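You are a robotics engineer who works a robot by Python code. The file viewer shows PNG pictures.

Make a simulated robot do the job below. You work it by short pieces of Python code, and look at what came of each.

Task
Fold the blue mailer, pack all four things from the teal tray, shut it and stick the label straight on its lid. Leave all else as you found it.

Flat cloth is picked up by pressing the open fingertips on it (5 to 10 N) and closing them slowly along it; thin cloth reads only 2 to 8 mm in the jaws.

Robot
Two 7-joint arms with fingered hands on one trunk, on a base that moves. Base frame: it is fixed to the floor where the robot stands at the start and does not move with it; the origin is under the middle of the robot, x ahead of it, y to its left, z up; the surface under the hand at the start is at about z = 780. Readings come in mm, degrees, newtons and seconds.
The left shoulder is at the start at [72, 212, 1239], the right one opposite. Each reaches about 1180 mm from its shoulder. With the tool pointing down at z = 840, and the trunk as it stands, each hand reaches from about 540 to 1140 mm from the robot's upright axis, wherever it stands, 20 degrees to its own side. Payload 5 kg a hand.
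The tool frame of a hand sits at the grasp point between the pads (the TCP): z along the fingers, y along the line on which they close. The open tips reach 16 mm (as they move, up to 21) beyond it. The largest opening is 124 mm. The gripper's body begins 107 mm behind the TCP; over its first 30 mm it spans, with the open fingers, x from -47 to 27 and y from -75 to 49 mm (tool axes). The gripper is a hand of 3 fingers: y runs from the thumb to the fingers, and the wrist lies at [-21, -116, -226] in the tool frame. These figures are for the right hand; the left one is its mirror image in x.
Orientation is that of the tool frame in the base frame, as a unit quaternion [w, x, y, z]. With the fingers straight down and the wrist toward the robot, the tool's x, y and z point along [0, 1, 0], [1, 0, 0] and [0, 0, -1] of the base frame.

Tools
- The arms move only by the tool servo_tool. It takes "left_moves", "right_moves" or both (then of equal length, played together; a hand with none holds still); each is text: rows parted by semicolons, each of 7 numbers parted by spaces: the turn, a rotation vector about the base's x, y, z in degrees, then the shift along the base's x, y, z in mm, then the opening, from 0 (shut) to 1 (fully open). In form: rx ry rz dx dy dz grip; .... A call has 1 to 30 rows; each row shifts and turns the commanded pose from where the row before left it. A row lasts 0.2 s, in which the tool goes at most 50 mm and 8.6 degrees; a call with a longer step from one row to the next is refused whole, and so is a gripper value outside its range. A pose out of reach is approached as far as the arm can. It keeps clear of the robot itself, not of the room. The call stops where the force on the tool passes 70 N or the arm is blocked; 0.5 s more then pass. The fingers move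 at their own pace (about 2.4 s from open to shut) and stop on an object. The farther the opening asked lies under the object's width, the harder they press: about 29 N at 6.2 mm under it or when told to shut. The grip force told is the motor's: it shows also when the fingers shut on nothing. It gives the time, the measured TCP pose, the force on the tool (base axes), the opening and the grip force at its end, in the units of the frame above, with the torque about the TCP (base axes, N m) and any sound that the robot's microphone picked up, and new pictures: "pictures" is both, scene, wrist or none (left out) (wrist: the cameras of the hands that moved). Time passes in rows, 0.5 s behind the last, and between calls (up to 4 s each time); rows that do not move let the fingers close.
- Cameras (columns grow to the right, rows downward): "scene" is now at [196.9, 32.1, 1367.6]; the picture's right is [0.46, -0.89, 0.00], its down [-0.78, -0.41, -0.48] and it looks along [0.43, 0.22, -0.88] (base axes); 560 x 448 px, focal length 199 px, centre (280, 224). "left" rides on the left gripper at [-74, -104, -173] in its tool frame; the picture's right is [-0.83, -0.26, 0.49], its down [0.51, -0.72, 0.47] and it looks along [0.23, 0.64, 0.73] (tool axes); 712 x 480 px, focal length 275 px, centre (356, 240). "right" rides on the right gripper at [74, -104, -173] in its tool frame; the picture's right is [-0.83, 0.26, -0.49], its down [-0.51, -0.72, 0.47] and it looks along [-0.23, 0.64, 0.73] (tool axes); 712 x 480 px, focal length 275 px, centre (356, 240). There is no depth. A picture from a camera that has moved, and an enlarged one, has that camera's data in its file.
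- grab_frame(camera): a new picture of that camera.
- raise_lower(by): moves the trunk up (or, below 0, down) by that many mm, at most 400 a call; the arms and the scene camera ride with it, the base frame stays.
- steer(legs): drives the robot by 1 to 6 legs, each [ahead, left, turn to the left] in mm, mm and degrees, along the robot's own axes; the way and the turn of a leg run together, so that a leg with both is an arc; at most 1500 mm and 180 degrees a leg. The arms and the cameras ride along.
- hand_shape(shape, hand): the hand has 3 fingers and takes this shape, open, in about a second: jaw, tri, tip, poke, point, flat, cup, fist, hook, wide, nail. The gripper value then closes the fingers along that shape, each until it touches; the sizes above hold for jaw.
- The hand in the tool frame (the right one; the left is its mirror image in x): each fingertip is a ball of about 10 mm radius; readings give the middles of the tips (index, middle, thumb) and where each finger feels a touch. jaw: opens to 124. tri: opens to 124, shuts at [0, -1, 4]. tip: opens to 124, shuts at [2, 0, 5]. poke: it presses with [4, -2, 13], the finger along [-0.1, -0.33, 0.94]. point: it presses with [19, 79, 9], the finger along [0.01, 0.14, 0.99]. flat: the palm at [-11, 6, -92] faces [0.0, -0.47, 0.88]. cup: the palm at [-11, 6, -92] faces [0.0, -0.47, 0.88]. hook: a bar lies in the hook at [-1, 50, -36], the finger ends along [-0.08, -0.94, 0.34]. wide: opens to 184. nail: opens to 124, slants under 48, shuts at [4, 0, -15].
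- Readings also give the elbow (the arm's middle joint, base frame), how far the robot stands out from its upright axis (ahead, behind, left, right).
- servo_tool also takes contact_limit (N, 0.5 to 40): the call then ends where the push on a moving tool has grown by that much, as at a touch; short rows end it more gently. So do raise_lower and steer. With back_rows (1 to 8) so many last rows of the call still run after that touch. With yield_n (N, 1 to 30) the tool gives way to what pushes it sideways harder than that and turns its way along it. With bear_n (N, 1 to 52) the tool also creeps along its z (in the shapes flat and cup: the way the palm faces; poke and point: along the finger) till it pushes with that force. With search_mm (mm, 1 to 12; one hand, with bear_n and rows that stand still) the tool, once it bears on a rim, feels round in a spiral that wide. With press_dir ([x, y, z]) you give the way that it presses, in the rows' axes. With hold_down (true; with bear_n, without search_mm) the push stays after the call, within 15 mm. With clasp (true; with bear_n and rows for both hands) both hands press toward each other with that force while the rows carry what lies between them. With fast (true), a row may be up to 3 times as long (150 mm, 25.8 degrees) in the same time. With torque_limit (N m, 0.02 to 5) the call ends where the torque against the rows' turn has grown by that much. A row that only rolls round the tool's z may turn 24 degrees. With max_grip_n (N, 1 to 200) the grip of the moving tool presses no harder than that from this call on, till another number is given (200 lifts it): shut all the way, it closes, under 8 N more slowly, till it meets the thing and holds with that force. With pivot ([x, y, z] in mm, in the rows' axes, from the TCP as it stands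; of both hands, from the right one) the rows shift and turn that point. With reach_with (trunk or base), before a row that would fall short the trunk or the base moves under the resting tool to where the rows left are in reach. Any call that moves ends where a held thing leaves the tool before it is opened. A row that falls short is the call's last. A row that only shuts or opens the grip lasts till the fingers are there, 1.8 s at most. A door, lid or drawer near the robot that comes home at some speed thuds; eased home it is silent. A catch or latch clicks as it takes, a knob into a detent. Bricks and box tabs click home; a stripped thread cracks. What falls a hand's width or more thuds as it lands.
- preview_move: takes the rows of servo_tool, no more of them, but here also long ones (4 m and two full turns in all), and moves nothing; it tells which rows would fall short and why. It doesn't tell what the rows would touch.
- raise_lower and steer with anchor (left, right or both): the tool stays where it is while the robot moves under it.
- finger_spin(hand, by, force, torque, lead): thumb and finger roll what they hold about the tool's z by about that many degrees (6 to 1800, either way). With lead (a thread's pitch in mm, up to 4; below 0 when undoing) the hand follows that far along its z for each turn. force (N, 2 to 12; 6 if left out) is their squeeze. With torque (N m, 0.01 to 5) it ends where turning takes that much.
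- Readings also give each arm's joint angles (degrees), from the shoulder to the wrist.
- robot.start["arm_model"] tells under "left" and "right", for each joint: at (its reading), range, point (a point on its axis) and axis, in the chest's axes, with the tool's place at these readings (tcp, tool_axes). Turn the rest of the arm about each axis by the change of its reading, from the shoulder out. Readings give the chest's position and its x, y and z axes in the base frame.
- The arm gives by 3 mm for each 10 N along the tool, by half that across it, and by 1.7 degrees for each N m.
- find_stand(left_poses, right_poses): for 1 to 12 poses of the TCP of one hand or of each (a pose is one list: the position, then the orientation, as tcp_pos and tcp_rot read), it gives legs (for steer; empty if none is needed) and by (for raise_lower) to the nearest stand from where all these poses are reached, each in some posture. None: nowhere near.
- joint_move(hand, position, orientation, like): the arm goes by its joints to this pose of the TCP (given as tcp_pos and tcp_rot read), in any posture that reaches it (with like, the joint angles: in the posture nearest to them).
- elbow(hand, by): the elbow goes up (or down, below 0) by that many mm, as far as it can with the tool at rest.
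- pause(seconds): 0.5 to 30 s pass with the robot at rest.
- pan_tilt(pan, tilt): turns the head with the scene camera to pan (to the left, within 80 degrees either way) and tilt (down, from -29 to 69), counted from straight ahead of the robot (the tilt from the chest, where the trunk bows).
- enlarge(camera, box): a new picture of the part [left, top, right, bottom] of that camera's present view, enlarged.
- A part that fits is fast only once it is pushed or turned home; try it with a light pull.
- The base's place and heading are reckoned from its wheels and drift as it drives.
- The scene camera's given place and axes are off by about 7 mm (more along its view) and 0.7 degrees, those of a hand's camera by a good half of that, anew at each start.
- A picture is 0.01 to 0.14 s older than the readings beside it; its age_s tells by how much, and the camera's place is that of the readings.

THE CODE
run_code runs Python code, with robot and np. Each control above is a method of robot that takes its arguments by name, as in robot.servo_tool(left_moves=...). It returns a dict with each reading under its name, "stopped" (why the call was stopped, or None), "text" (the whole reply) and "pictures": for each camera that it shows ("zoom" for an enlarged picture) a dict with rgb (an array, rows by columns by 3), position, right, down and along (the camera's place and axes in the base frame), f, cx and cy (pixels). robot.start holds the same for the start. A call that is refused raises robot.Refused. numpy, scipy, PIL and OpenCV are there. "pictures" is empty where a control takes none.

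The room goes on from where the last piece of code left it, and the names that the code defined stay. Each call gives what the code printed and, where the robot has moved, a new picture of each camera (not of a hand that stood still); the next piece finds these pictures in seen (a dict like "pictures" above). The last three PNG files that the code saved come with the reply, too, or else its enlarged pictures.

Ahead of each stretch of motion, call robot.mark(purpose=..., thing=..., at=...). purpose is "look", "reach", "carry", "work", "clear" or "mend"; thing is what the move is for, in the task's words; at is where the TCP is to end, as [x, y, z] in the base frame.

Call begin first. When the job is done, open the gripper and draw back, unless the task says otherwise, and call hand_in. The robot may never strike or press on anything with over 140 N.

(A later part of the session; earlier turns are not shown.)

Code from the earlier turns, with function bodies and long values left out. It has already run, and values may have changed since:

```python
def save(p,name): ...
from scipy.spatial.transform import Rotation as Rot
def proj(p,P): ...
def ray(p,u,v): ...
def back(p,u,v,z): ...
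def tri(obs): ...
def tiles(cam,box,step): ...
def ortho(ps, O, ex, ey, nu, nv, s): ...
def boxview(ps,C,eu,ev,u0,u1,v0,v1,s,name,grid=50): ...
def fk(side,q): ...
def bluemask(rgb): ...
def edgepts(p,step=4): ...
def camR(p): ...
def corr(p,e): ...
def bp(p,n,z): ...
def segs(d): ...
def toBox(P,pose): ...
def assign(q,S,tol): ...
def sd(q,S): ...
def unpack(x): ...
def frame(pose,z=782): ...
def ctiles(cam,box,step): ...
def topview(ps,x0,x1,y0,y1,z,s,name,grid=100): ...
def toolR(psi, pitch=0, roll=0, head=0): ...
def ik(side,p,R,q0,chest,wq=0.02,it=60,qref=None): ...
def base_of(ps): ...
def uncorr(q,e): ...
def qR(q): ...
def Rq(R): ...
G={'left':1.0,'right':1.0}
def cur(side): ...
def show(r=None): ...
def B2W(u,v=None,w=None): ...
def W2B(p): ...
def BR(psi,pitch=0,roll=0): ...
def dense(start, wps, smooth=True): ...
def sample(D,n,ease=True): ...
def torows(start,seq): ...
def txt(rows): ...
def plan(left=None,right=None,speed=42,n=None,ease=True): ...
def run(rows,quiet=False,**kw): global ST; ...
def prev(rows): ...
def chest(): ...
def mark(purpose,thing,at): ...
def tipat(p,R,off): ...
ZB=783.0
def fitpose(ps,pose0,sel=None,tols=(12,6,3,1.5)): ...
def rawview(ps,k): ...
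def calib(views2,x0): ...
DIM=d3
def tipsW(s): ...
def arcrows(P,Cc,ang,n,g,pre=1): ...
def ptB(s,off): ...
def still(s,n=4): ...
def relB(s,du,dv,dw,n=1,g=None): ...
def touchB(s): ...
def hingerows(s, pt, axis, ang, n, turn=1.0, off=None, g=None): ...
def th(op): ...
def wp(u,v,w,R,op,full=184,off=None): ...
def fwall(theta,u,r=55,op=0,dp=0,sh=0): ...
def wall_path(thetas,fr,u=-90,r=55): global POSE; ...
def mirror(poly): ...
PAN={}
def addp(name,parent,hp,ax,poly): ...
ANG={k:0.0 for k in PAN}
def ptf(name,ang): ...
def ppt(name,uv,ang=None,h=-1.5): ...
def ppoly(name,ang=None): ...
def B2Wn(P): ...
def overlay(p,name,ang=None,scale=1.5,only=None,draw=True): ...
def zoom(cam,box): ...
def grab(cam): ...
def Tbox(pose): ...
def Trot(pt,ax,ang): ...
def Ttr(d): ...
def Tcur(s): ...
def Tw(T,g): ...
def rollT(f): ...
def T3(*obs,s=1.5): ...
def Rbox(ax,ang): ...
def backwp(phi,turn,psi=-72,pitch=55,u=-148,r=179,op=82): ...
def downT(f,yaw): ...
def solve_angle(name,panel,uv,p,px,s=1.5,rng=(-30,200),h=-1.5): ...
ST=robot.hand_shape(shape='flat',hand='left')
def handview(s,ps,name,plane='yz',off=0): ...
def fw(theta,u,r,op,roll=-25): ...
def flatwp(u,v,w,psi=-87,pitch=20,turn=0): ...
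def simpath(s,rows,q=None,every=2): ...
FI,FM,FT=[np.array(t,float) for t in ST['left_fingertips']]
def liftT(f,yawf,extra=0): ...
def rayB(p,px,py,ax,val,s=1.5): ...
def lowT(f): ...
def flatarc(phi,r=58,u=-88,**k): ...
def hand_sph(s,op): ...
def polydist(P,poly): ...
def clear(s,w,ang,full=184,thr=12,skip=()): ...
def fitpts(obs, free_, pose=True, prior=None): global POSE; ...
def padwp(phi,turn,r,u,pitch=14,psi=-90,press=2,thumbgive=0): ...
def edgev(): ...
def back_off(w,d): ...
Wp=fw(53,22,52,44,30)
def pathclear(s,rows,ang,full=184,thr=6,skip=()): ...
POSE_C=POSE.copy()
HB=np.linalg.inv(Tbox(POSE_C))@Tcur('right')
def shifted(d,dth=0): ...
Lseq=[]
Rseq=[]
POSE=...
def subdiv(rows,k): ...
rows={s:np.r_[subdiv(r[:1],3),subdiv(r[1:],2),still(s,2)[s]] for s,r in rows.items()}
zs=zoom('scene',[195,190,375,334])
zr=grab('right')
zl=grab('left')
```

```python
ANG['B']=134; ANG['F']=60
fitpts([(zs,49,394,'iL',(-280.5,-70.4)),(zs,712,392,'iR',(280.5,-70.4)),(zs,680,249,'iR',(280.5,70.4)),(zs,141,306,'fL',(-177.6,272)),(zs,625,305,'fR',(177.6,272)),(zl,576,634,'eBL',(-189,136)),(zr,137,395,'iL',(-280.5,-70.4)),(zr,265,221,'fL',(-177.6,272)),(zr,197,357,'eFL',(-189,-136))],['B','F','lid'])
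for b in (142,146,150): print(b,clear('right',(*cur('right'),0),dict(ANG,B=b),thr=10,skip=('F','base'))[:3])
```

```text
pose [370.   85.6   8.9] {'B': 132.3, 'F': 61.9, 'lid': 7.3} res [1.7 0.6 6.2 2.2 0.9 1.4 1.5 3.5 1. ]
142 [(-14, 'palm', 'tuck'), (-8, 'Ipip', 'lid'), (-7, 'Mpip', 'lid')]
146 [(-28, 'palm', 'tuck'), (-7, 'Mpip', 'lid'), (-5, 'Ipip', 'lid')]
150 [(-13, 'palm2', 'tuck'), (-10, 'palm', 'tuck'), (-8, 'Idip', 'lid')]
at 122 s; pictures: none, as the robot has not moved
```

```python
w,_=padwp(146,-22,60,25,12,thumbgive=2)
mark('work','back wall of the blue mailer',w[0])
rows=plan([w],None,n=3); rows['left']=np.r_[rows['left'],still('left',4)['left']]
run(rows); touchB('left'); touchB('right')
zl=grab('left'); zr=grab('right'); overlay(zl,'b.png',dict(ANG,B=142,lid=0)); overlay(zr,'c.png',dict(ANG,B=142,lid=0))
Lw=[padwp(a,t,60,u,14)[0] for a,t,u in [(128,-38,24),(110,-50,20),(92,-56,10)]]
R=Rbox((1,0,0),-45)@BR(-88,16)
Lw+=[(tipat(B2W(-5,135,52),R,FI),R,1)]
R=Rbox((1,0,0),-30)@BR(-86,18)
Lw+=[(tipat(B2W(-25,195,40),R,FI),R,1)]
rows=plan(Lw,None,speed=25); prev(rows)
mark('clear','back wall of the blue mailer',Lw[-1][0])
run(rows); touchB('left'); print(W2B(tipsW('left')).round(1))
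ANG['B']=70; ANG['lid']=0
zs=zoom('scene',[195,155,375,299]); overlay(zs,'a.png')
```

```text
t 123.7 stopped: None
  left [386.8 173.7 768.8] box [-84.4  30.3 -14.2] F [9.9, 0.8, 5.3] T [-0.65, 0.48, 1.17] open 0.1 0.0 q [42, 24, -33, 74, 88, -85, -59] elb [15, 425, 979]
  right [275.5  48.6 829.9] box [ 21.9 -99.1  46.9] F [-7.3, -2.1, 7.2] T [0.08, 0.11, -0.06] open 0.1 28.7 q [-3, 32, -35, 122, -46, -22, 87] elb [-182, -454, 943]
   | left_mean force: [10.72, 0.41, 6.08]
   | left_fingertips: [[-15.8, 119.3, -30.7], [15.1, 131.5, -23.8], [-51.8, 69.0, -56.6]]
   | left_touch: [[-17.2, 118.3, -24.4], -, [-60.6, 72.4, -46.4]]
   | right_mean force: [-7.47, -1.85, 6.06]
   | right_fingertips: [[10.3, 5.8, 5.8], [-16.6, 4.6, 4.0], [1.0, -11.1, 2.7]]
   | right_touch: [[9.1, -0.5, 3.7], [-15.4, -2.9, 3.3], [0.7, -4.8, 4.2]]
   | left joints allow a turn about the tool's z of: [120.0, -140.0]
left touch [[-17.2, 118.3, -24.4], None, [-60.6, 72.4, -46.4]]
   -> [25.5 36.8 38.4]
   -> [-23.1  -0.3  65.7]
right touch [[9.1, -0.5, 3.7], [-15.4, -2.9, 3.3], [0.7, -4.8, 4.2]]
   -> [  12.2 -100.2   47.7]
   -> [ 33.6 -95.1  36.6]
   -> [  19.2 -100.9   41.4]
16 rows: every row is in reach
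left fingertips at the last pose, as now bent (base frame): [[552.0, 137.0, 817.0], [579.0, 129.0, 799.0], [516.0, 186.0, 846.0]]
t 127.5 stopped: None
  left [513.4 239.5 758.3] box [-129.8  165.5  -24.7] F [0.7, 0.2, 0.0] T [0.03, 0.01, 0.0] open 0.1 0.0 q [72, 8, -35, 8, 88, -93, -87] elb [213, 325, 1124]
  right [276.7  49.6 829.1] box [ 21.1 -97.7  46.1] F [-0.5, -1.3, 2.0] T [0.05, -0.02, -0.01] open 0.1 29.4 q [-2, 32, -34, 122, -46, -22, 87] elb [-186, -452, 942]
   | left_fingertips: [[-16.4, 119.5, -29.8], [15.1, 131.5, -23.8], [-51.2, 68.8, -57.6]]
   | right_fingertips: [[9.1, 5.5, 5.4], [-14.7, 6.0, 5.4], [1.0, -11.1, 2.7]]
   | right_touch: [[9.1, -1.1, 4.5], [-15.1, -1.6, 4.7], [1.4, -3.4, 4.2]]
   | left joints allow a turn about the tool's z of: [0.0, 0.0]
left touch None
[[-22.4 185.   34.6]
 [-10.6 211.7  16.9]
 [-77.3 158.9  64. ]]
at 128 s; pictures: scene, left, b.png, c.png, a.png
```

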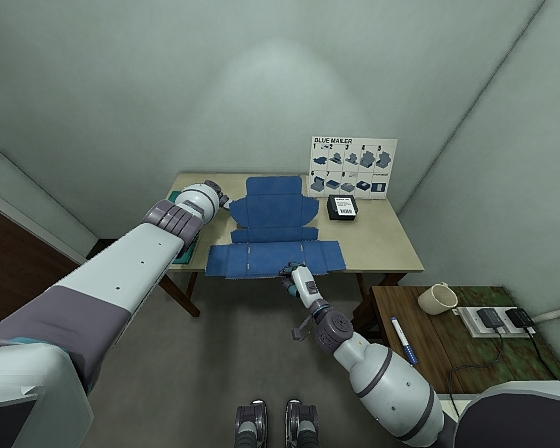

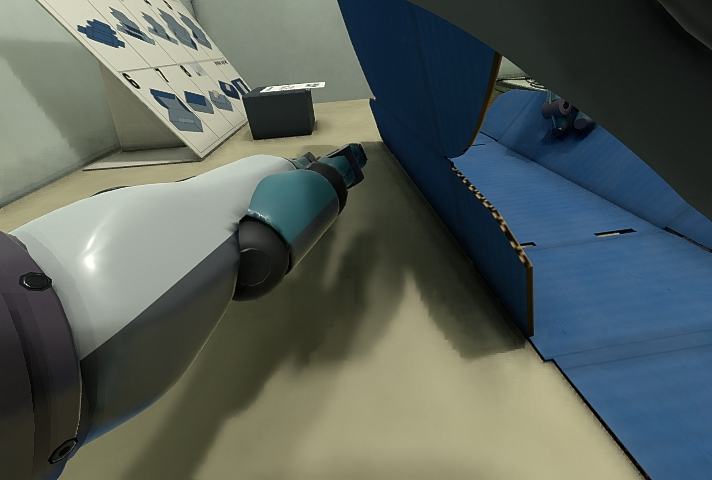

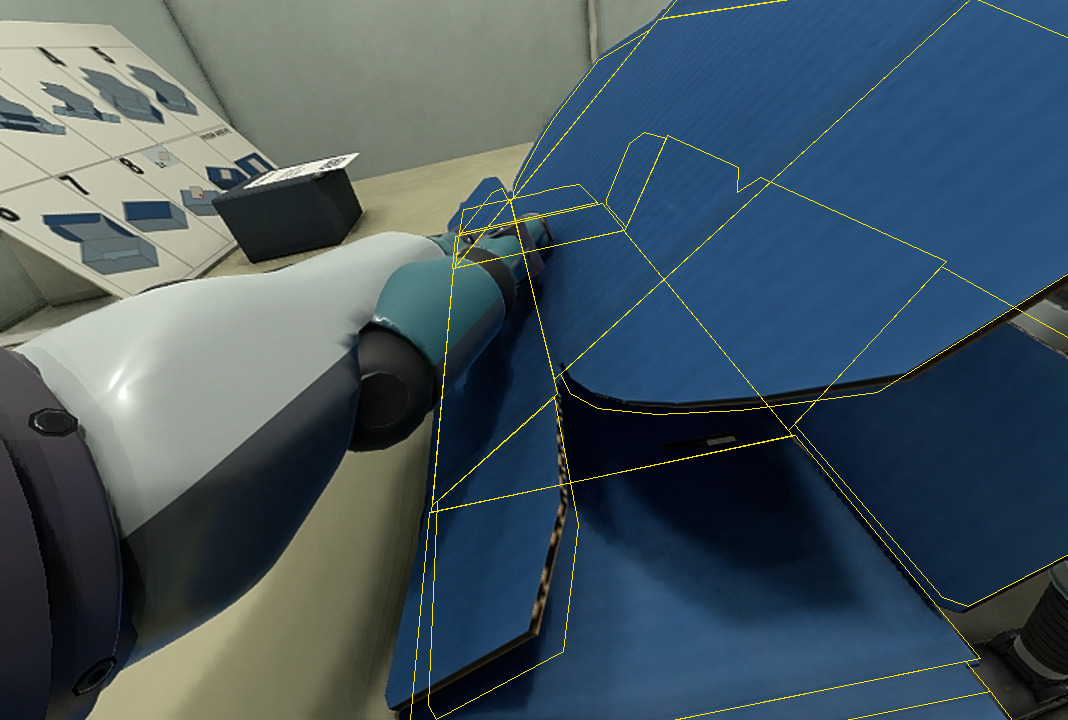

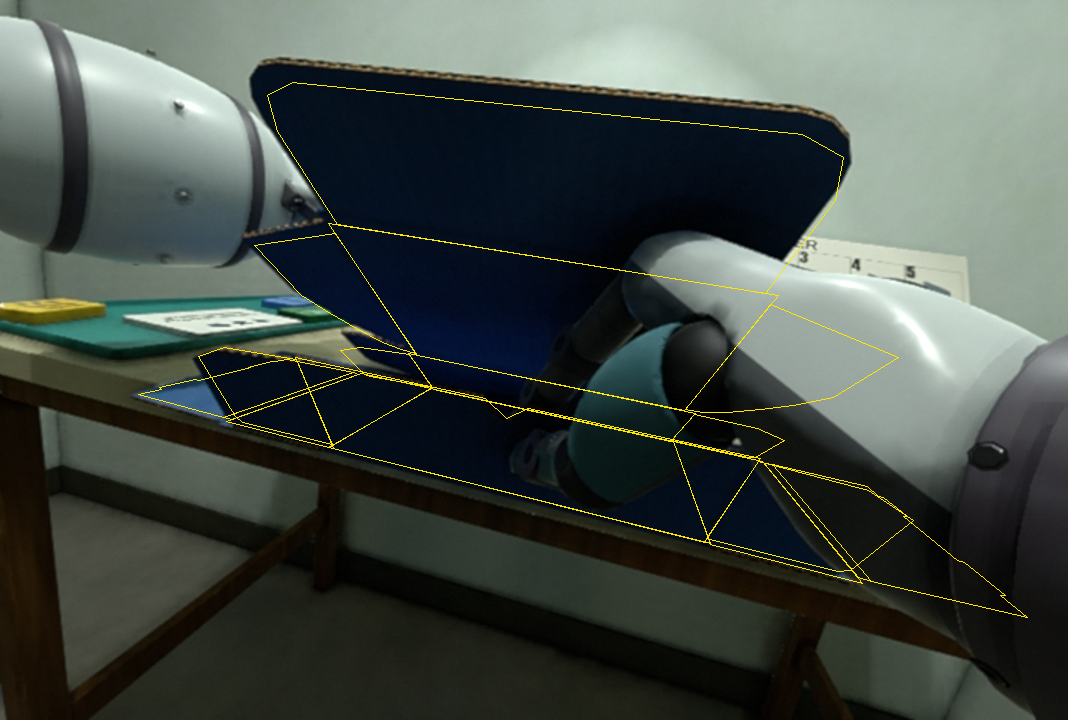

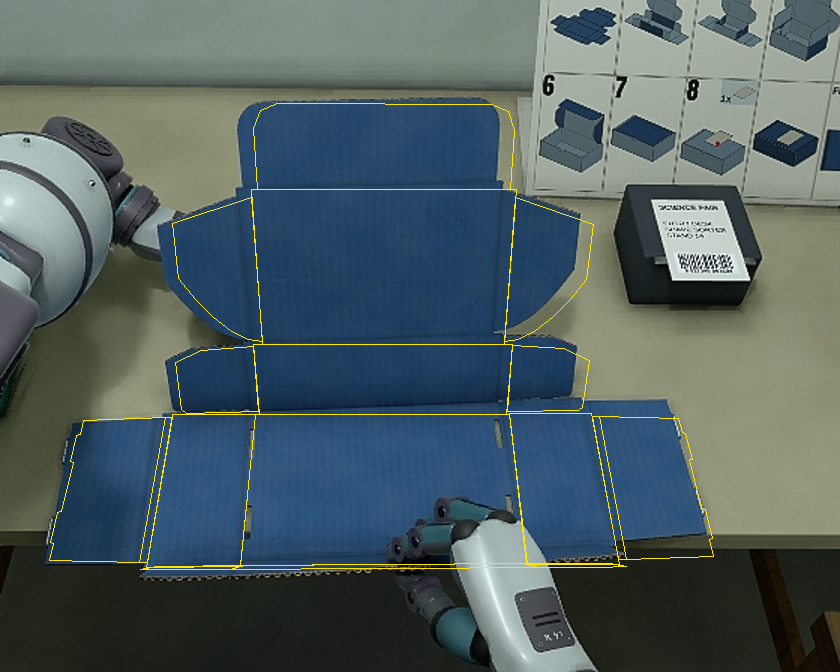

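```python
POSE=np.array([377,88,10.8]); ANG['B']=70; ANG['F']=55
fitpts([(zs,45,562,'iL',(-280.5,-70.4)),(zs,71,422,'iL',(-280.5,70.4)),(zs,707,537,'iR',(280.5,-70.4)),(zs,668,401,'iR',(280.5,70.4)),(zs,159,225,'fL',(-177.6,272)),(zs,581,213,'fR',(177.6,272)),(zs,165,362,'eBL',(-189,136)),(zs,576,347,'eBR',(189,136)),(zs,139,577,'eFL',(-189,-136))],['B','F','lid'])
ft=np.array(ST['right_fingertips']); PINCH=(ft[2]+(ft[0]+ft[1])/2)/2; pp=ptB('right',PINCH)
th0=np.degrees(np.arctan2(pp[2]+1.5,-(pp[1]+76.3))); print(pp,th0,np.hypot(pp[2]+1.5,pp[1]+76.3))
rr=hingerows('right',(0,-76.3,-1.5),(-1,0,0),131-th0,12,turn=(131-55)/(131-th0),off=PINCH)
simpath('right',rr,every=3)
p,R=cur('right')
for r_ in rr: p=p+r_[3:6]; R=Rot.from_rotvec(np.radians(r_[:3])).as_matrix()@R
print([(n,round(W2B(p+R@o)[2]-r)) for n,o,r in hand_sph('right',0) if W2B(p+R@o)[2]-r<25], clear('right',(p,R,0),dict(ANG,F=131),thr=15,skip=('F','base')))
R1=Rbox((1,0,0),-20)@BR(-75,22); R2=BR(-55,20)
Lw=[(tipat(B2W(-130,190,50),R1,FI),R1,1),(tipat(B2W(-225,165,85),R1,FI),R1,1),(tipat(B2W(-250,120,150),R2,FI),R2,1)]
rl=plan(Lw,None,n=len(rr)+2)['left']; rr=np.r_[rr,np.zeros((len(rl)-len(rr),7))]
rows={'left':rl,'right':rr}; simpath('left',rl,every=3); prev(rows)
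```

```text
pose [377.5  92.2  11.1] {'B': 69.7, 'F': 55.2, 'lid': 2.5} res [0.7 3.6 1.8 2.1 0.5 1.3 0.9 0.6 0. ]
[  21.23224086 -106.76102528   41.33319606] 54.581289098722486 52.56002993035644
0 [4, 37, -41, 124, -34, -31, 84] 0.0 elb [-130, -479, 957] wr [109, -107, 932]
3 [21, 43, -50, 127, -2, -49, 78] 0.0 elb [-18, -496, 988] wr [169, -95, 997]
6 [34, 42, -52, 122, 25, -61, 73] 0.0 elb [59, -480, 1008] wr [247, -80, 1039]
9 [43, 39, -53, 112, 48, -72, 70] 0.0 elb [115, -447, 1019] wr [334, -63, 1052]
11 [47, 35, -53, 103, 59, -79, 67] 0.0 elb [145, -418, 1023] wr [392, -51, 1045]
[('Itip', 24), ('Idip', 16), ('Mtip', 15), ('Mdip', 6), ('Mpip', 18)] []
0 [78, 5, -34, 2, 88, -92, -96] 86.7 elb [241, 302, 1173] wr [620, 410, 969]
3 [95, -23, -72, 2, 124, -115, -165] 722.6 elb [256, 60, 1295] wr [683, -33, 1224]
6 [72, -23, -88, 2, 156, -115, -142] 740.2 elb [198, 50, 1130] wr [571, -50, 913]
9 [71, -23, -89, 2, 164, -115, -139] 773.0 elb [193, 49, 1123] wr [563, -51, 900]
12 [92, -23, -81, 2, 164, -115, -155] 865.4 elb [251, 58, 1270] wr [675, -34, 1183]
13 [95, -23, -81, 2, 164, -115, -158] 887.5 elb [255, 59, 1293] wr [683, -33, 1229]
14 rows: every row is in reach
left fingertips at the last pose, as now bent (base frame): [[449.0, 360.0, 932.0], [481.0, 373.0, 931.0], [384.0, 373.0, 941.0]]
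right fingertips at the last pose, as now bent (base frame): [[348.0, 74.0, 818.0], [345.0, 52.0, 809.0], [336.0, 64.0, 827.0]]
at 128 s; pictures: scene
```

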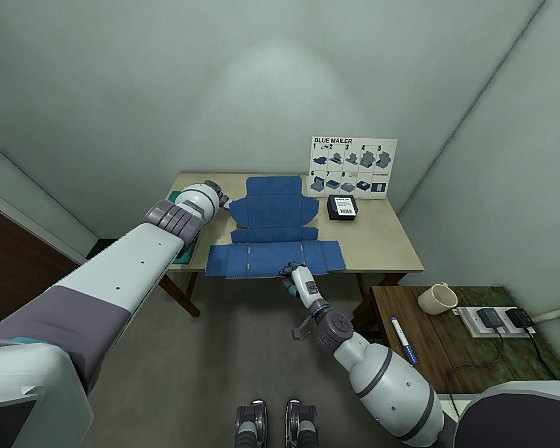

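```python
mark('work','front wall of the blue mailer',p)
run(rows); touchB('right')
ANG['F']=128
zs=zoom('scene',[195,170,375,314]); overlay(zs,'a.png'); zr=grab('right'); overlay(zr,'b.png')
```

```text
t 130.9 stopped: None
  left [386.9 440.6 862.9] box [-340.    76.2   79.9] F [-0.4, 0.5, 0.2] T [0.02, 0.01, 0.01] open 0.1 0.0 q [20, 48, -10, 95, 93, -54, -56] elb [-178, 572, 1031]
  right [345.8  63.9 825. ] box [ 21.7 -36.5  42. ] F [0.4, 2.1, 7.2] T [0.04, -0.06, 0.05] open 0.1 28.9 q [47, 35, -53, 103, 59, -79, 67] elb [142, -416, 1020]
   | left_fingertips: [[-16.4, 119.5, -29.8], [15.1, 131.5, -23.8], [-51.2, 68.8, -57.6]]
   | right_fingertips: [[8.3, 2.9, 3.0], [-13.9, 6.3, 5.1], [-0.2, -12.6, 2.9]]
   | right_touch: [[7.6, -3.3, 5.8], [-15.2, -0.7, 5.5], [0.9, -4.7, 3.1]]
   | left joints allow a turn about the tool's z of: [150.0, -210.0]
   | right joints allow a turn about the tool's z of: [130.0, -210.0]
right touch [[7.6, -3.3, 5.8], [-15.2, -0.7, 5.5], [0.9, -4.7, 3.1]]
   -> [ 12.2 -39.7  42.7]
   -> [ 32.4 -44.9  33.3]
   -> [ 19.3 -41.6  43.1]
at 131 s; pictures: scene, right, left, a.png, b.png
```

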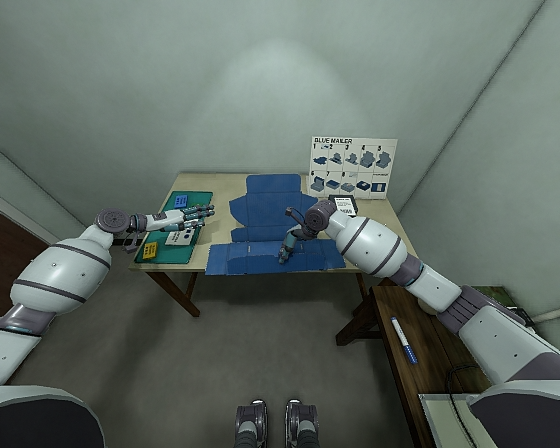

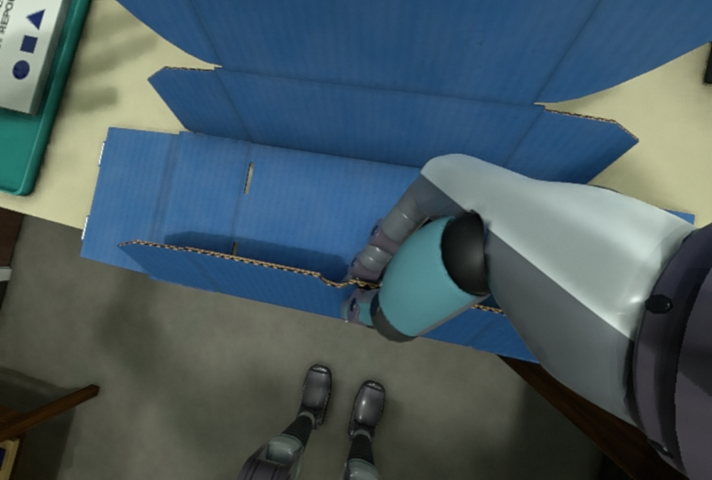

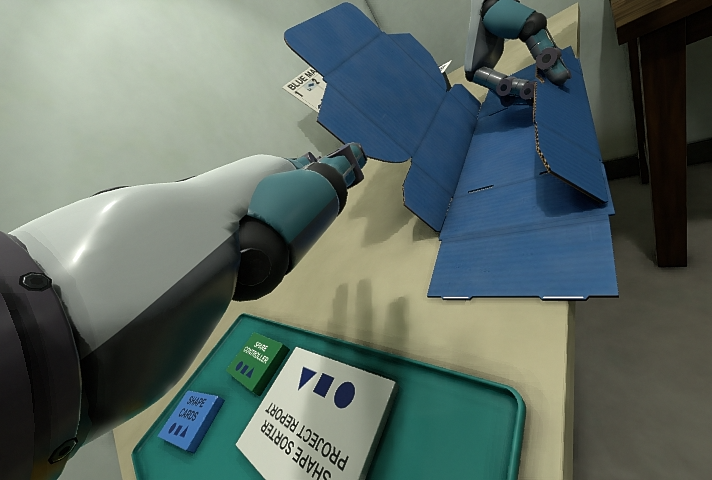

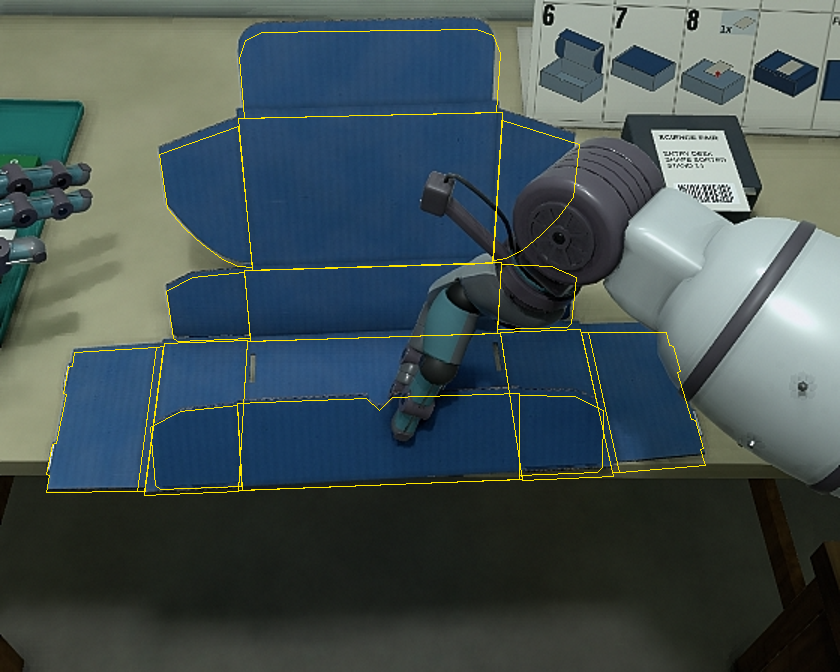

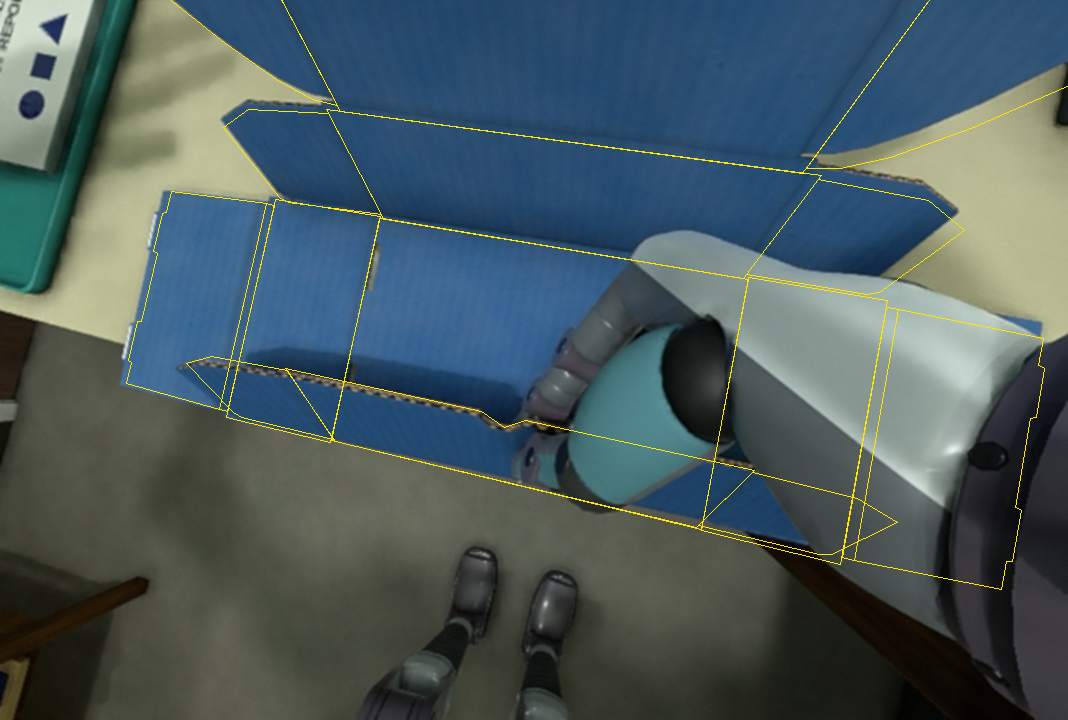

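```python
import inspect
ps=zoom('scene',[195,170,375,314]); pl=grab('left'); pr=grab('right')
overlay(ps,'a.png',ANG); overlay(pl,'b.png',ANG); overlay(pr,'c.png',ANG)
print(DIM); print(list(PAN.items()))
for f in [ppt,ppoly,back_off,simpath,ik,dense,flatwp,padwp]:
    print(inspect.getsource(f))
```

```text
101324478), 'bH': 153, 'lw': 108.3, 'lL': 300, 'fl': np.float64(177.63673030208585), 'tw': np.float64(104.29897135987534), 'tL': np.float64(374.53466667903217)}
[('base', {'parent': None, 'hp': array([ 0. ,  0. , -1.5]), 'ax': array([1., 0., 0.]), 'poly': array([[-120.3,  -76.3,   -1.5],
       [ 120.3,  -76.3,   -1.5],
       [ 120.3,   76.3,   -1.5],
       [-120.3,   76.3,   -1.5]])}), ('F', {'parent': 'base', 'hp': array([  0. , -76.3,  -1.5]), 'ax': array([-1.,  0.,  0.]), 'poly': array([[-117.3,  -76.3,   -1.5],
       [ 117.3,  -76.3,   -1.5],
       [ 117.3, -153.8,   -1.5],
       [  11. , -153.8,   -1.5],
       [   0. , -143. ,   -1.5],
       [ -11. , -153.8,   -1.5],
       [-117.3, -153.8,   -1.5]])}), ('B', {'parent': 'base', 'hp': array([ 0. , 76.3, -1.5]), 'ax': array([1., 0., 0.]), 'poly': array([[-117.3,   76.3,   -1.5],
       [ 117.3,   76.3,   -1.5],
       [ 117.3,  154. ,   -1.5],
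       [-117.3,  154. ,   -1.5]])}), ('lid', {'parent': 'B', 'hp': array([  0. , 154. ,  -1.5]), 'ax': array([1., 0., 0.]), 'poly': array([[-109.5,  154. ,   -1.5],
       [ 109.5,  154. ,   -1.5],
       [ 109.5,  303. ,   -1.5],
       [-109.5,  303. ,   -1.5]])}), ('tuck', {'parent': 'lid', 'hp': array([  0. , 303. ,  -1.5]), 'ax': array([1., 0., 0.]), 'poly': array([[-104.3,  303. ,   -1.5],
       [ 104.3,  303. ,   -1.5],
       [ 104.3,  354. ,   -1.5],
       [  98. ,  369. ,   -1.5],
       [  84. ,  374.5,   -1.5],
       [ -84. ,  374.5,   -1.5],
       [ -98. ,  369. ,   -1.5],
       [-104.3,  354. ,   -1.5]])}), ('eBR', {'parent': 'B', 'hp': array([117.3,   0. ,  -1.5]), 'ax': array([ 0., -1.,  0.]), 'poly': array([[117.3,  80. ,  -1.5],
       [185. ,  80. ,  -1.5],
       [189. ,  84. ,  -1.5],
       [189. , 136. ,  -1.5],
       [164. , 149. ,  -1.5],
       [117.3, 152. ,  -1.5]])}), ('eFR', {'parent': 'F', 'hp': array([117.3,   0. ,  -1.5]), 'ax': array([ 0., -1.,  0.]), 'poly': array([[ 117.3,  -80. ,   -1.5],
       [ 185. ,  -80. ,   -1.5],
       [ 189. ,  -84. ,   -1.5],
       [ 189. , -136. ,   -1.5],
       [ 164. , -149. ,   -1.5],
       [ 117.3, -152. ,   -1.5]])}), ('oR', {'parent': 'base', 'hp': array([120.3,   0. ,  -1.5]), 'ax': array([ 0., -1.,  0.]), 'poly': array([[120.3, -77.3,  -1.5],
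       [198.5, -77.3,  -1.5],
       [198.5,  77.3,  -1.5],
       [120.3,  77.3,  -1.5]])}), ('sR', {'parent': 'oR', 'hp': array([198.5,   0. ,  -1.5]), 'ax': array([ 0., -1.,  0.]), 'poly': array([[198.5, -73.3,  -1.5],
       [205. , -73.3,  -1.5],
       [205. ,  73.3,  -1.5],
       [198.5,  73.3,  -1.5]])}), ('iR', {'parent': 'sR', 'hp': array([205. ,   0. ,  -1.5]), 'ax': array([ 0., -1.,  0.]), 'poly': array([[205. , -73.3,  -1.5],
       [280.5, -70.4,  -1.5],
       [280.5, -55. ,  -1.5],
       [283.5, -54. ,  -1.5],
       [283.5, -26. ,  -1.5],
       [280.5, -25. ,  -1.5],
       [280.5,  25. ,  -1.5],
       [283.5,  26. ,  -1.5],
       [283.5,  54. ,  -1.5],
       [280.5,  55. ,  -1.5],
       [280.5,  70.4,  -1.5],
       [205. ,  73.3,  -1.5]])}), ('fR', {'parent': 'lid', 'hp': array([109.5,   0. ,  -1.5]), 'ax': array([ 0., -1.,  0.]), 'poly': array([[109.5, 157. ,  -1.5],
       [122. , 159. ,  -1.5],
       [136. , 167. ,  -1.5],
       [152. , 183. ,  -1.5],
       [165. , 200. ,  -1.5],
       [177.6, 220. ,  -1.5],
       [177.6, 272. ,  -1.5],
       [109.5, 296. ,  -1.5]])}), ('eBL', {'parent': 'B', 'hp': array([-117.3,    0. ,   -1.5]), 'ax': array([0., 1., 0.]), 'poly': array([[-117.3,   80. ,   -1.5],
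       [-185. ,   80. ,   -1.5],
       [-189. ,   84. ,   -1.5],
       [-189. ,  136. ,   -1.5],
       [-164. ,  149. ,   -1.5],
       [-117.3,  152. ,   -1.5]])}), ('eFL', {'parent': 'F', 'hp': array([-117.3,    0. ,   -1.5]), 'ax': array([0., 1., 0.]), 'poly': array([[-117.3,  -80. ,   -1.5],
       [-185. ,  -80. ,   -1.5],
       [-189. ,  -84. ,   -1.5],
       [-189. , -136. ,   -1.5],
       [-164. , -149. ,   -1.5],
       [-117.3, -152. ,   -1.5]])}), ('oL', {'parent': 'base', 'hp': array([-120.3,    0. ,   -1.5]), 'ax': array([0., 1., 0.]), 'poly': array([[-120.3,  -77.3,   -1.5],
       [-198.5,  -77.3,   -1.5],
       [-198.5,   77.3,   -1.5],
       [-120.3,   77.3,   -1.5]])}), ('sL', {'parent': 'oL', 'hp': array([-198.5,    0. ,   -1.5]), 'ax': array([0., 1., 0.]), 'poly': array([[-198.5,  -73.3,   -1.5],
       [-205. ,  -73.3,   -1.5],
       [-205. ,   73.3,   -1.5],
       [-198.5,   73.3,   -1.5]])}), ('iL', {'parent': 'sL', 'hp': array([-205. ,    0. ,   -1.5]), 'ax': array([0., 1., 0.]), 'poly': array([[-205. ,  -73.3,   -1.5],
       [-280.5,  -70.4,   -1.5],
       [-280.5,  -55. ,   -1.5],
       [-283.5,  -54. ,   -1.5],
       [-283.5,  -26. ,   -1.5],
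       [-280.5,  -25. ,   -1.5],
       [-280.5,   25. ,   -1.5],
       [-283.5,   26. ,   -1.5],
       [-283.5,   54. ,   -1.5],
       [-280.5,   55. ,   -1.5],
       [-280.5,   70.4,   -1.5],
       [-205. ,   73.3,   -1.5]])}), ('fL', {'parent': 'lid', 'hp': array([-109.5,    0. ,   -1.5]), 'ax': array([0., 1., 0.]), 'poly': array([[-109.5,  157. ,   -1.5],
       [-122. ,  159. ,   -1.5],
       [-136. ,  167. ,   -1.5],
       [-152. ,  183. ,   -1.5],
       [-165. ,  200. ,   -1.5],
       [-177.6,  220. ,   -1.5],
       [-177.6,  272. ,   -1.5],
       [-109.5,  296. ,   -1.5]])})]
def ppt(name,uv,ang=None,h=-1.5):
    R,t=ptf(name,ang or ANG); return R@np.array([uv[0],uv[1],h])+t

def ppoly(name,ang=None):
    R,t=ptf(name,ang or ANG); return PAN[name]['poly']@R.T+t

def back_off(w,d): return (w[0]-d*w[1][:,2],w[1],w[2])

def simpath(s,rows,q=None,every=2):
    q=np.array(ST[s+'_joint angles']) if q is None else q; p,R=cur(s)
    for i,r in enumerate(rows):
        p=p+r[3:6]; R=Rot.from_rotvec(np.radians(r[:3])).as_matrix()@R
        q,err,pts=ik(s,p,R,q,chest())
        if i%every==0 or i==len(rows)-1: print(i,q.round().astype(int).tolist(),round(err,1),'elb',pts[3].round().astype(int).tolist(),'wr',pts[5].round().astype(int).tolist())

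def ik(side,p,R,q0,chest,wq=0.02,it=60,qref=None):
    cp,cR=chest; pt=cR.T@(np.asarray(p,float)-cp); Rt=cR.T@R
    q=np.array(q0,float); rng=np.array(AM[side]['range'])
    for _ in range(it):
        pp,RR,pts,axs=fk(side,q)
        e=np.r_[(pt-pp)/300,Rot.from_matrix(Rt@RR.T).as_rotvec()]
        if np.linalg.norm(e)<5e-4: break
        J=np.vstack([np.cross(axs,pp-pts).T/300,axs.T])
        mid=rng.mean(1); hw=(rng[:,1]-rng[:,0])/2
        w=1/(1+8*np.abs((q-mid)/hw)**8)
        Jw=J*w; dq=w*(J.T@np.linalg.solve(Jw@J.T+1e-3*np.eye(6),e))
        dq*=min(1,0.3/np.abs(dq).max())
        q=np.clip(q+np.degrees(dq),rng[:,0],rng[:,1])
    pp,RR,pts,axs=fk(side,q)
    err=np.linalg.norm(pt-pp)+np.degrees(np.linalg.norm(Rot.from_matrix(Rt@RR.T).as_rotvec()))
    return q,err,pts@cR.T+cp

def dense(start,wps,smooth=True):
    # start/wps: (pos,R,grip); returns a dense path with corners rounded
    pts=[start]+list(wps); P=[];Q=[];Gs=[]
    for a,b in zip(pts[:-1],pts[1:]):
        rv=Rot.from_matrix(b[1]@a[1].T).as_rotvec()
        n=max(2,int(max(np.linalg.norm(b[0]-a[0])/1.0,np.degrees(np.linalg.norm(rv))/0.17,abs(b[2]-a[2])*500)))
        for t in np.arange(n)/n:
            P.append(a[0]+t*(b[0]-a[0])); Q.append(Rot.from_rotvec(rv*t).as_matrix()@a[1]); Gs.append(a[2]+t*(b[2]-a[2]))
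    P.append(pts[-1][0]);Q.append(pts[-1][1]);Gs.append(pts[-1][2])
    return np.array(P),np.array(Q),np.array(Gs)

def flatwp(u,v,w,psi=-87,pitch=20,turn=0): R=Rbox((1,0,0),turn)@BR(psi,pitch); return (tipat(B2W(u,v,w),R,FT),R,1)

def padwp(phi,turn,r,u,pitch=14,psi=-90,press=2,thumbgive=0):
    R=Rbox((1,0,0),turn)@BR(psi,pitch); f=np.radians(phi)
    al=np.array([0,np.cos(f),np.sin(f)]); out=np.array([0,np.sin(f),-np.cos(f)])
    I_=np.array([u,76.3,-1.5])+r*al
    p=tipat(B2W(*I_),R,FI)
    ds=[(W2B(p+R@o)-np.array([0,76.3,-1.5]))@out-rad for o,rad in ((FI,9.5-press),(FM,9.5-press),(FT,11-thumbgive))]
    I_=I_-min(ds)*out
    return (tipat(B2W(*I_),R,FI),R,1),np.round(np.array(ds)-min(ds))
at 131 s; pictures: a.png, b.png, c.png
```

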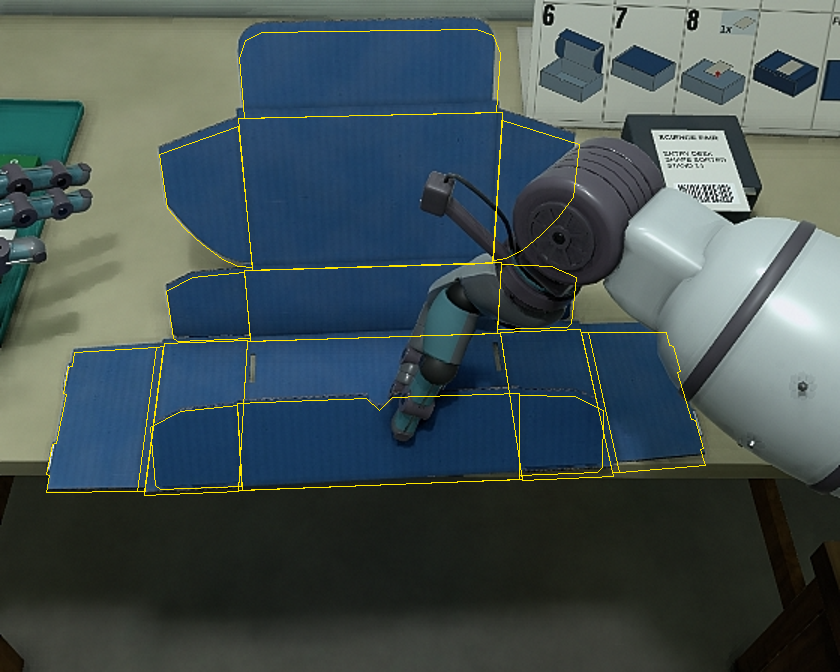

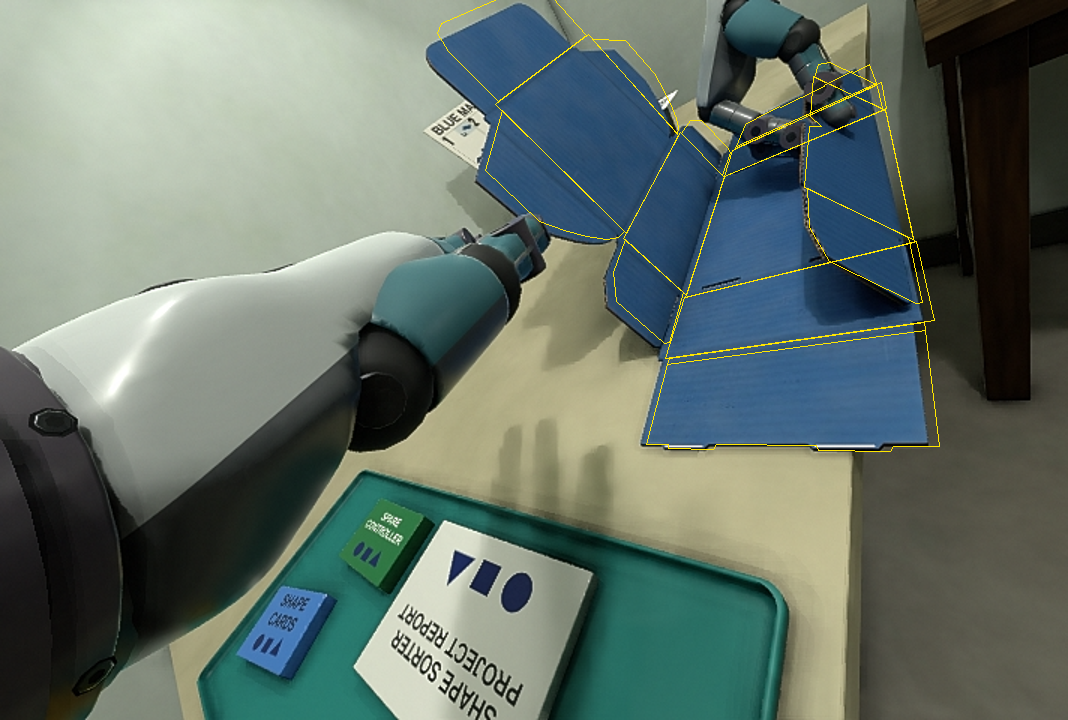

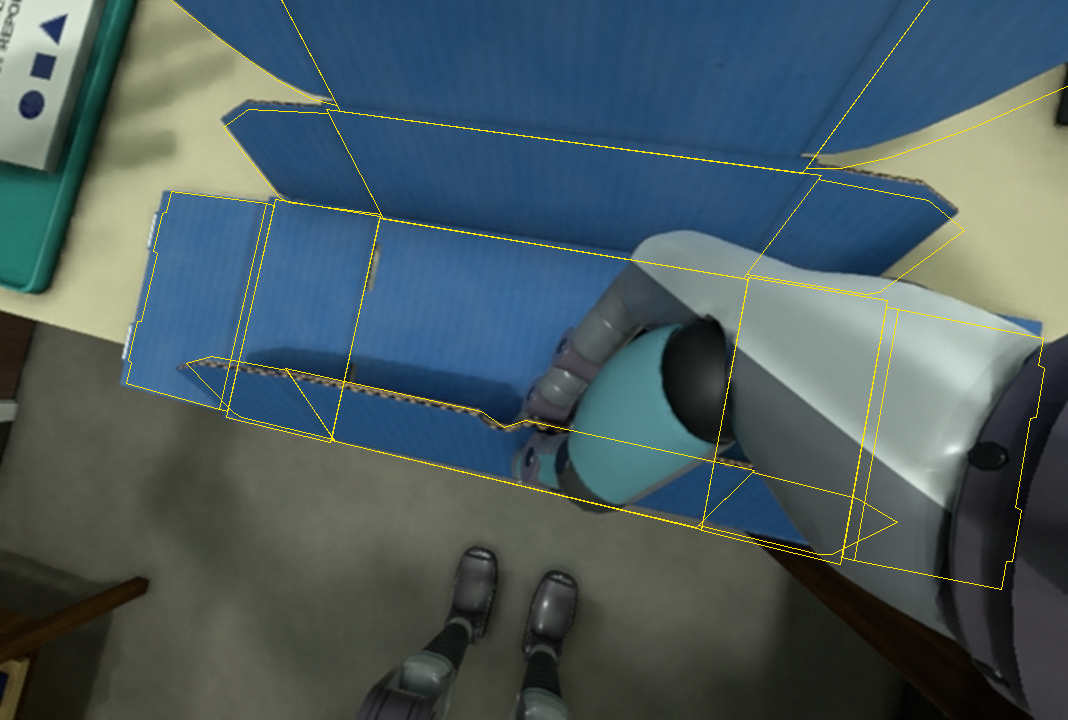

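```python
fitpts([(ps,49,489,'iL',(-280.5,-70.4)),(ps,76,349,'iL',(-280.5,70.4)),(ps,703,460,'iR',(280.5,-70.4)),(ps,665,324,'iR',(280.5,70.4)),
(pl,642,444,'iL',(-280.5,70.4)),(pl,926,443,'iL',(-280.5,-70.4)),(pr,163,191,'iL',(-280.5,70.4)),(pr,121,383,'iL',(-280.5,-70.4)),(pr,1041,323,'iR',(280.5,70.4)),
(pr,179,368,'eFL',(-189,-136)),(pr,222,120,'eBL',(-189,136)),(pr,958,211,'eBR',(189,136)),(ps,238,109,'lid',(-109.5,303)),(ps,501,106,'lid',(109.5,303))],['F','B','lid'])
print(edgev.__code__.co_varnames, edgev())
print('pinch at',ptB('right',PINCH).round(1), 'left tips',[W2B(t).round() for t in tipsW('left')])
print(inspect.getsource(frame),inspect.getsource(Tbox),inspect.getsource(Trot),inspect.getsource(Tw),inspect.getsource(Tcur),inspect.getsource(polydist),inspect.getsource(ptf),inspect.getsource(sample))
```

```text
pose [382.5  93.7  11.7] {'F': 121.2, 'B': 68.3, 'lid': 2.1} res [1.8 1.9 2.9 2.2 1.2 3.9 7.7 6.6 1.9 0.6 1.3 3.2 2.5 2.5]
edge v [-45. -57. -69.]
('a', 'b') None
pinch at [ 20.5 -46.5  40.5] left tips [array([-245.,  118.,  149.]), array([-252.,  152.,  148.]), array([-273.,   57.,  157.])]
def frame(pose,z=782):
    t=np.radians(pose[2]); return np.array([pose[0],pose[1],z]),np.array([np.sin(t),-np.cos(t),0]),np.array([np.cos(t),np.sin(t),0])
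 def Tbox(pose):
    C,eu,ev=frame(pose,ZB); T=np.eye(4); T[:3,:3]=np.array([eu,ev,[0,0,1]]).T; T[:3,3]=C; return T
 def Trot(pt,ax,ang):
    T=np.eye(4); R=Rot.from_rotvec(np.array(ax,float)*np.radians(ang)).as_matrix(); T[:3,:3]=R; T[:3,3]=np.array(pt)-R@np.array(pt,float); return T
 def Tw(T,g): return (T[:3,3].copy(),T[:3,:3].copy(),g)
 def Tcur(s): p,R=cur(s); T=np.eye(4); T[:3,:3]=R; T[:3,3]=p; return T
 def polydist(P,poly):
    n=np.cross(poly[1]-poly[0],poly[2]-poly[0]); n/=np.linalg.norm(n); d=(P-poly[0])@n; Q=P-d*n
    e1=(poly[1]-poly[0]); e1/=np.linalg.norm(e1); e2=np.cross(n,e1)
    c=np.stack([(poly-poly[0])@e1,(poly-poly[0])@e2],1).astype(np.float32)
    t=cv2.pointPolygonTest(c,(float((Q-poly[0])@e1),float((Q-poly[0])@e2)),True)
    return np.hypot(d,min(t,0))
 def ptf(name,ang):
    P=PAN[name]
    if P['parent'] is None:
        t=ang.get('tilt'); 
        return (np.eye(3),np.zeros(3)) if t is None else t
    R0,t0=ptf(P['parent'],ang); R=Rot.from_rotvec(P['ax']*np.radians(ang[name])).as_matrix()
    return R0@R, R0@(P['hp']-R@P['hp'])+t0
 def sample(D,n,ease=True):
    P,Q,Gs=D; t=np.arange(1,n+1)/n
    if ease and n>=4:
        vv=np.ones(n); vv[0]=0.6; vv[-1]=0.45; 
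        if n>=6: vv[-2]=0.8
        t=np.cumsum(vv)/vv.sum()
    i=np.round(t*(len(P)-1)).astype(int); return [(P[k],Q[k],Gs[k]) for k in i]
at 131 s; pictures: none, as the robot has not moved
```

```python
ANG['F']=124
def ztip(op): return np.interp(op,[0,82,124,184],[4.5,4.5,3,-18])
def sq(s,u,w,op,vc=0,roll=60,psi=0):
    m=1 if s=='right' else -1; R=BR(m*psi,0,m*roll)
    return (tipat(B2W(m*u,vc,w),R,[0,0,ztip(op)]),R,op/184)
C,eu,ev=frame(POSE,ZB)
PN=np.array([*(C-17*ev)[:2],8.3]); PO=POSE.copy()
T0=np.linalg.inv(Tbox(PO))@Tcur('right')
seq=[]
for t in np.array([0.09,0.21,0.34,0.47,0.6,0.73,0.85,0.95,1.0]):
    k=np.clip((t-0.15)/0.85,0,1)
    seq.append(Tw(Tbox(PO+(PN-PO)*k)@Trot((0,-76.3,-1.5),(-1,0,0),-57*t)@T0,0))
rr=torows(cur('right'),seq); print(rr.round(1))
POSE=PN.copy()
wl=sq('left',235,65,184); print(W2B(wl[0]),wl[0])
rl=plan([wl],None,n=9)['left']; print(len(rl))
A=dict(ANG,F=66)
pathclear('left',rl,A,thr=15)
prev({'left':rl})
prev({'right':rr})
for s in ('left','right'):
    for u,w,op in ((200,42,184),(178,30,184)):
        print(s,u,clear(s,sq(s,u,w,op),A,thr=6))
POSE=PO.copy()
```

```text
[[ 1.  -5.  -0.  -3.9 -0.8  2.9  0. ]
 [ 1.4 -6.7 -0.2 -6.9 -1.2  3.3  0. ]
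 [ 1.4 -7.3 -0.5 -9.3 -1.4  2.7  0. ]
 [ 1.4 -7.3 -0.5 -9.6 -1.3  1.9  0. ]
 [ 1.3 -7.3 -0.5 -9.8 -1.2  1.   0. ]
 [ 1.2 -7.3 -0.5 -9.9 -1.1  0.   0. ]
 [ 1.1 -6.8 -0.5 -9.1 -0.9 -0.8  0. ]
 [ 0.9 -5.6 -0.4 -7.5 -0.6 -1.2  0. ]
 [ 0.4 -2.8 -0.2 -3.7 -0.3 -0.8  0. ]]
[-2.19411543e+02 -3.55271368e-15  5.60000000e+01] [334.19461696 307.41374996 839.        ]
10
10 rows: every row is in reach
left fingertips at the last pose, as now bent (base frame): [[450.0, 343.0, 868.0], [460.0, 355.0, 838.0], [400.0, 343.0, 912.0]]
9 rows: every row is in reach
right fingertips at the last pose, as now bent (base frame): [[278.0, 62.0, 832.0], [287.0, 45.0, 822.0], [265.0, 54.0, 824.0]]
left 200 [(-1, 'Itip', 'eBL'), (2, 'Ttip', 'eFL')]
left 178 [(-8, 'Idip', 'eBL'), (-7, 'Tip', 'eFL'), (0, 'Ttip', 'eFL'), (1, 'Itip', 'eBL'), (5, 'Mdip', 'eBL')]
right 200 [(-2, 'Itip', 'eBR'), (2, 'Ttip', 'eFR')]
right 178 [(-11, 'Idip', 'eBR'), (-7, 'Tip', 'eFR'), (-1, 'Itip', 'eBR'), (0, 'Ttip', 'eFR'), (3, 'Mdip', 'eBR')]
at 131 s; pictures: scene
```

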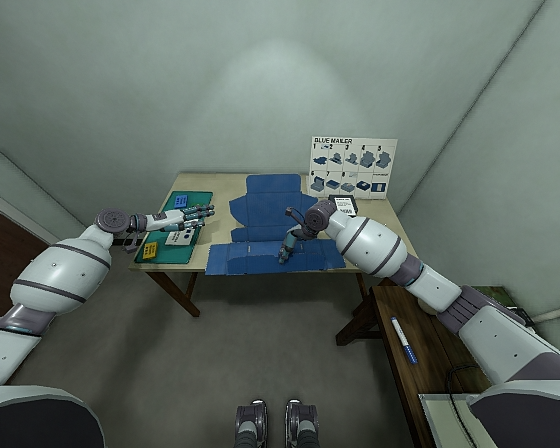

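```python
POSE=PN.copy(); wl=sq('left',240,42,184)
mark('reach','left ears of the blue mailer',wl[0])
ST=robot.hand_shape(shape='wide',hand='left'); G['left']=1
rl=plan([wl],None,n=10)['left']
rr=np.vstack([rr,np.zeros((len(rl)-len(rr),7))])
mark('work','front wall of the blue mailer',seq[-1][0])
run({'left':rl,'right':rr})
ANG['F']=66
ps=zoom('scene',[195,170,375,314]); pl=grab('left'); pr=grab('right')
overlay(ps,'a.png',ANG); overlay(pl,'b.png',ANG); overlay(pr,'c.png',ANG)
```

```text
t 134.6 stopped: None
  left [333.9 314.1 816.9] box [-226.1    0.7   33.9] F [-0.2, -0.3, 0.5] T [-0.02, -0.02, 0.01] open 183.8 0.0 q [7, 40, -10, 99, 97, -39, 2] elb [-247, 515, 982]
  right [276.8  54.7 832.2] box [ 22.4 -93.3  49.2] F [-0.6, -1.5, 3.3] T [0.04, -0.08, 0.0] open 0.1 28.9 q [14, 42, -49, 128, -18, -46, 84] elb [-63, -494, 974]
   | left_fingertips: [[-7.4, 101.1, -18.8], [15.2, 101.0, -18.1], [0.1, -103.2, -20.0]]
   | right_fingertips: [[8.7, 4.3, 4.3], [-13.6, 7.0, 4.3], [0.0, -12.5, 3.2]]
   | right_touch: [[6.5, -3.0, 5.3], [-14.6, -0.1, 5.6], [0.9, -3.8, 2.5]]
   | left joints allow a turn about the tool's z of: [170.0, -170.0]
   | right joints allow a turn about the tool's z of: [100.0, -310.0]
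at 135 s; pictures: scene, right, left, a.png, b.png, c.png
```

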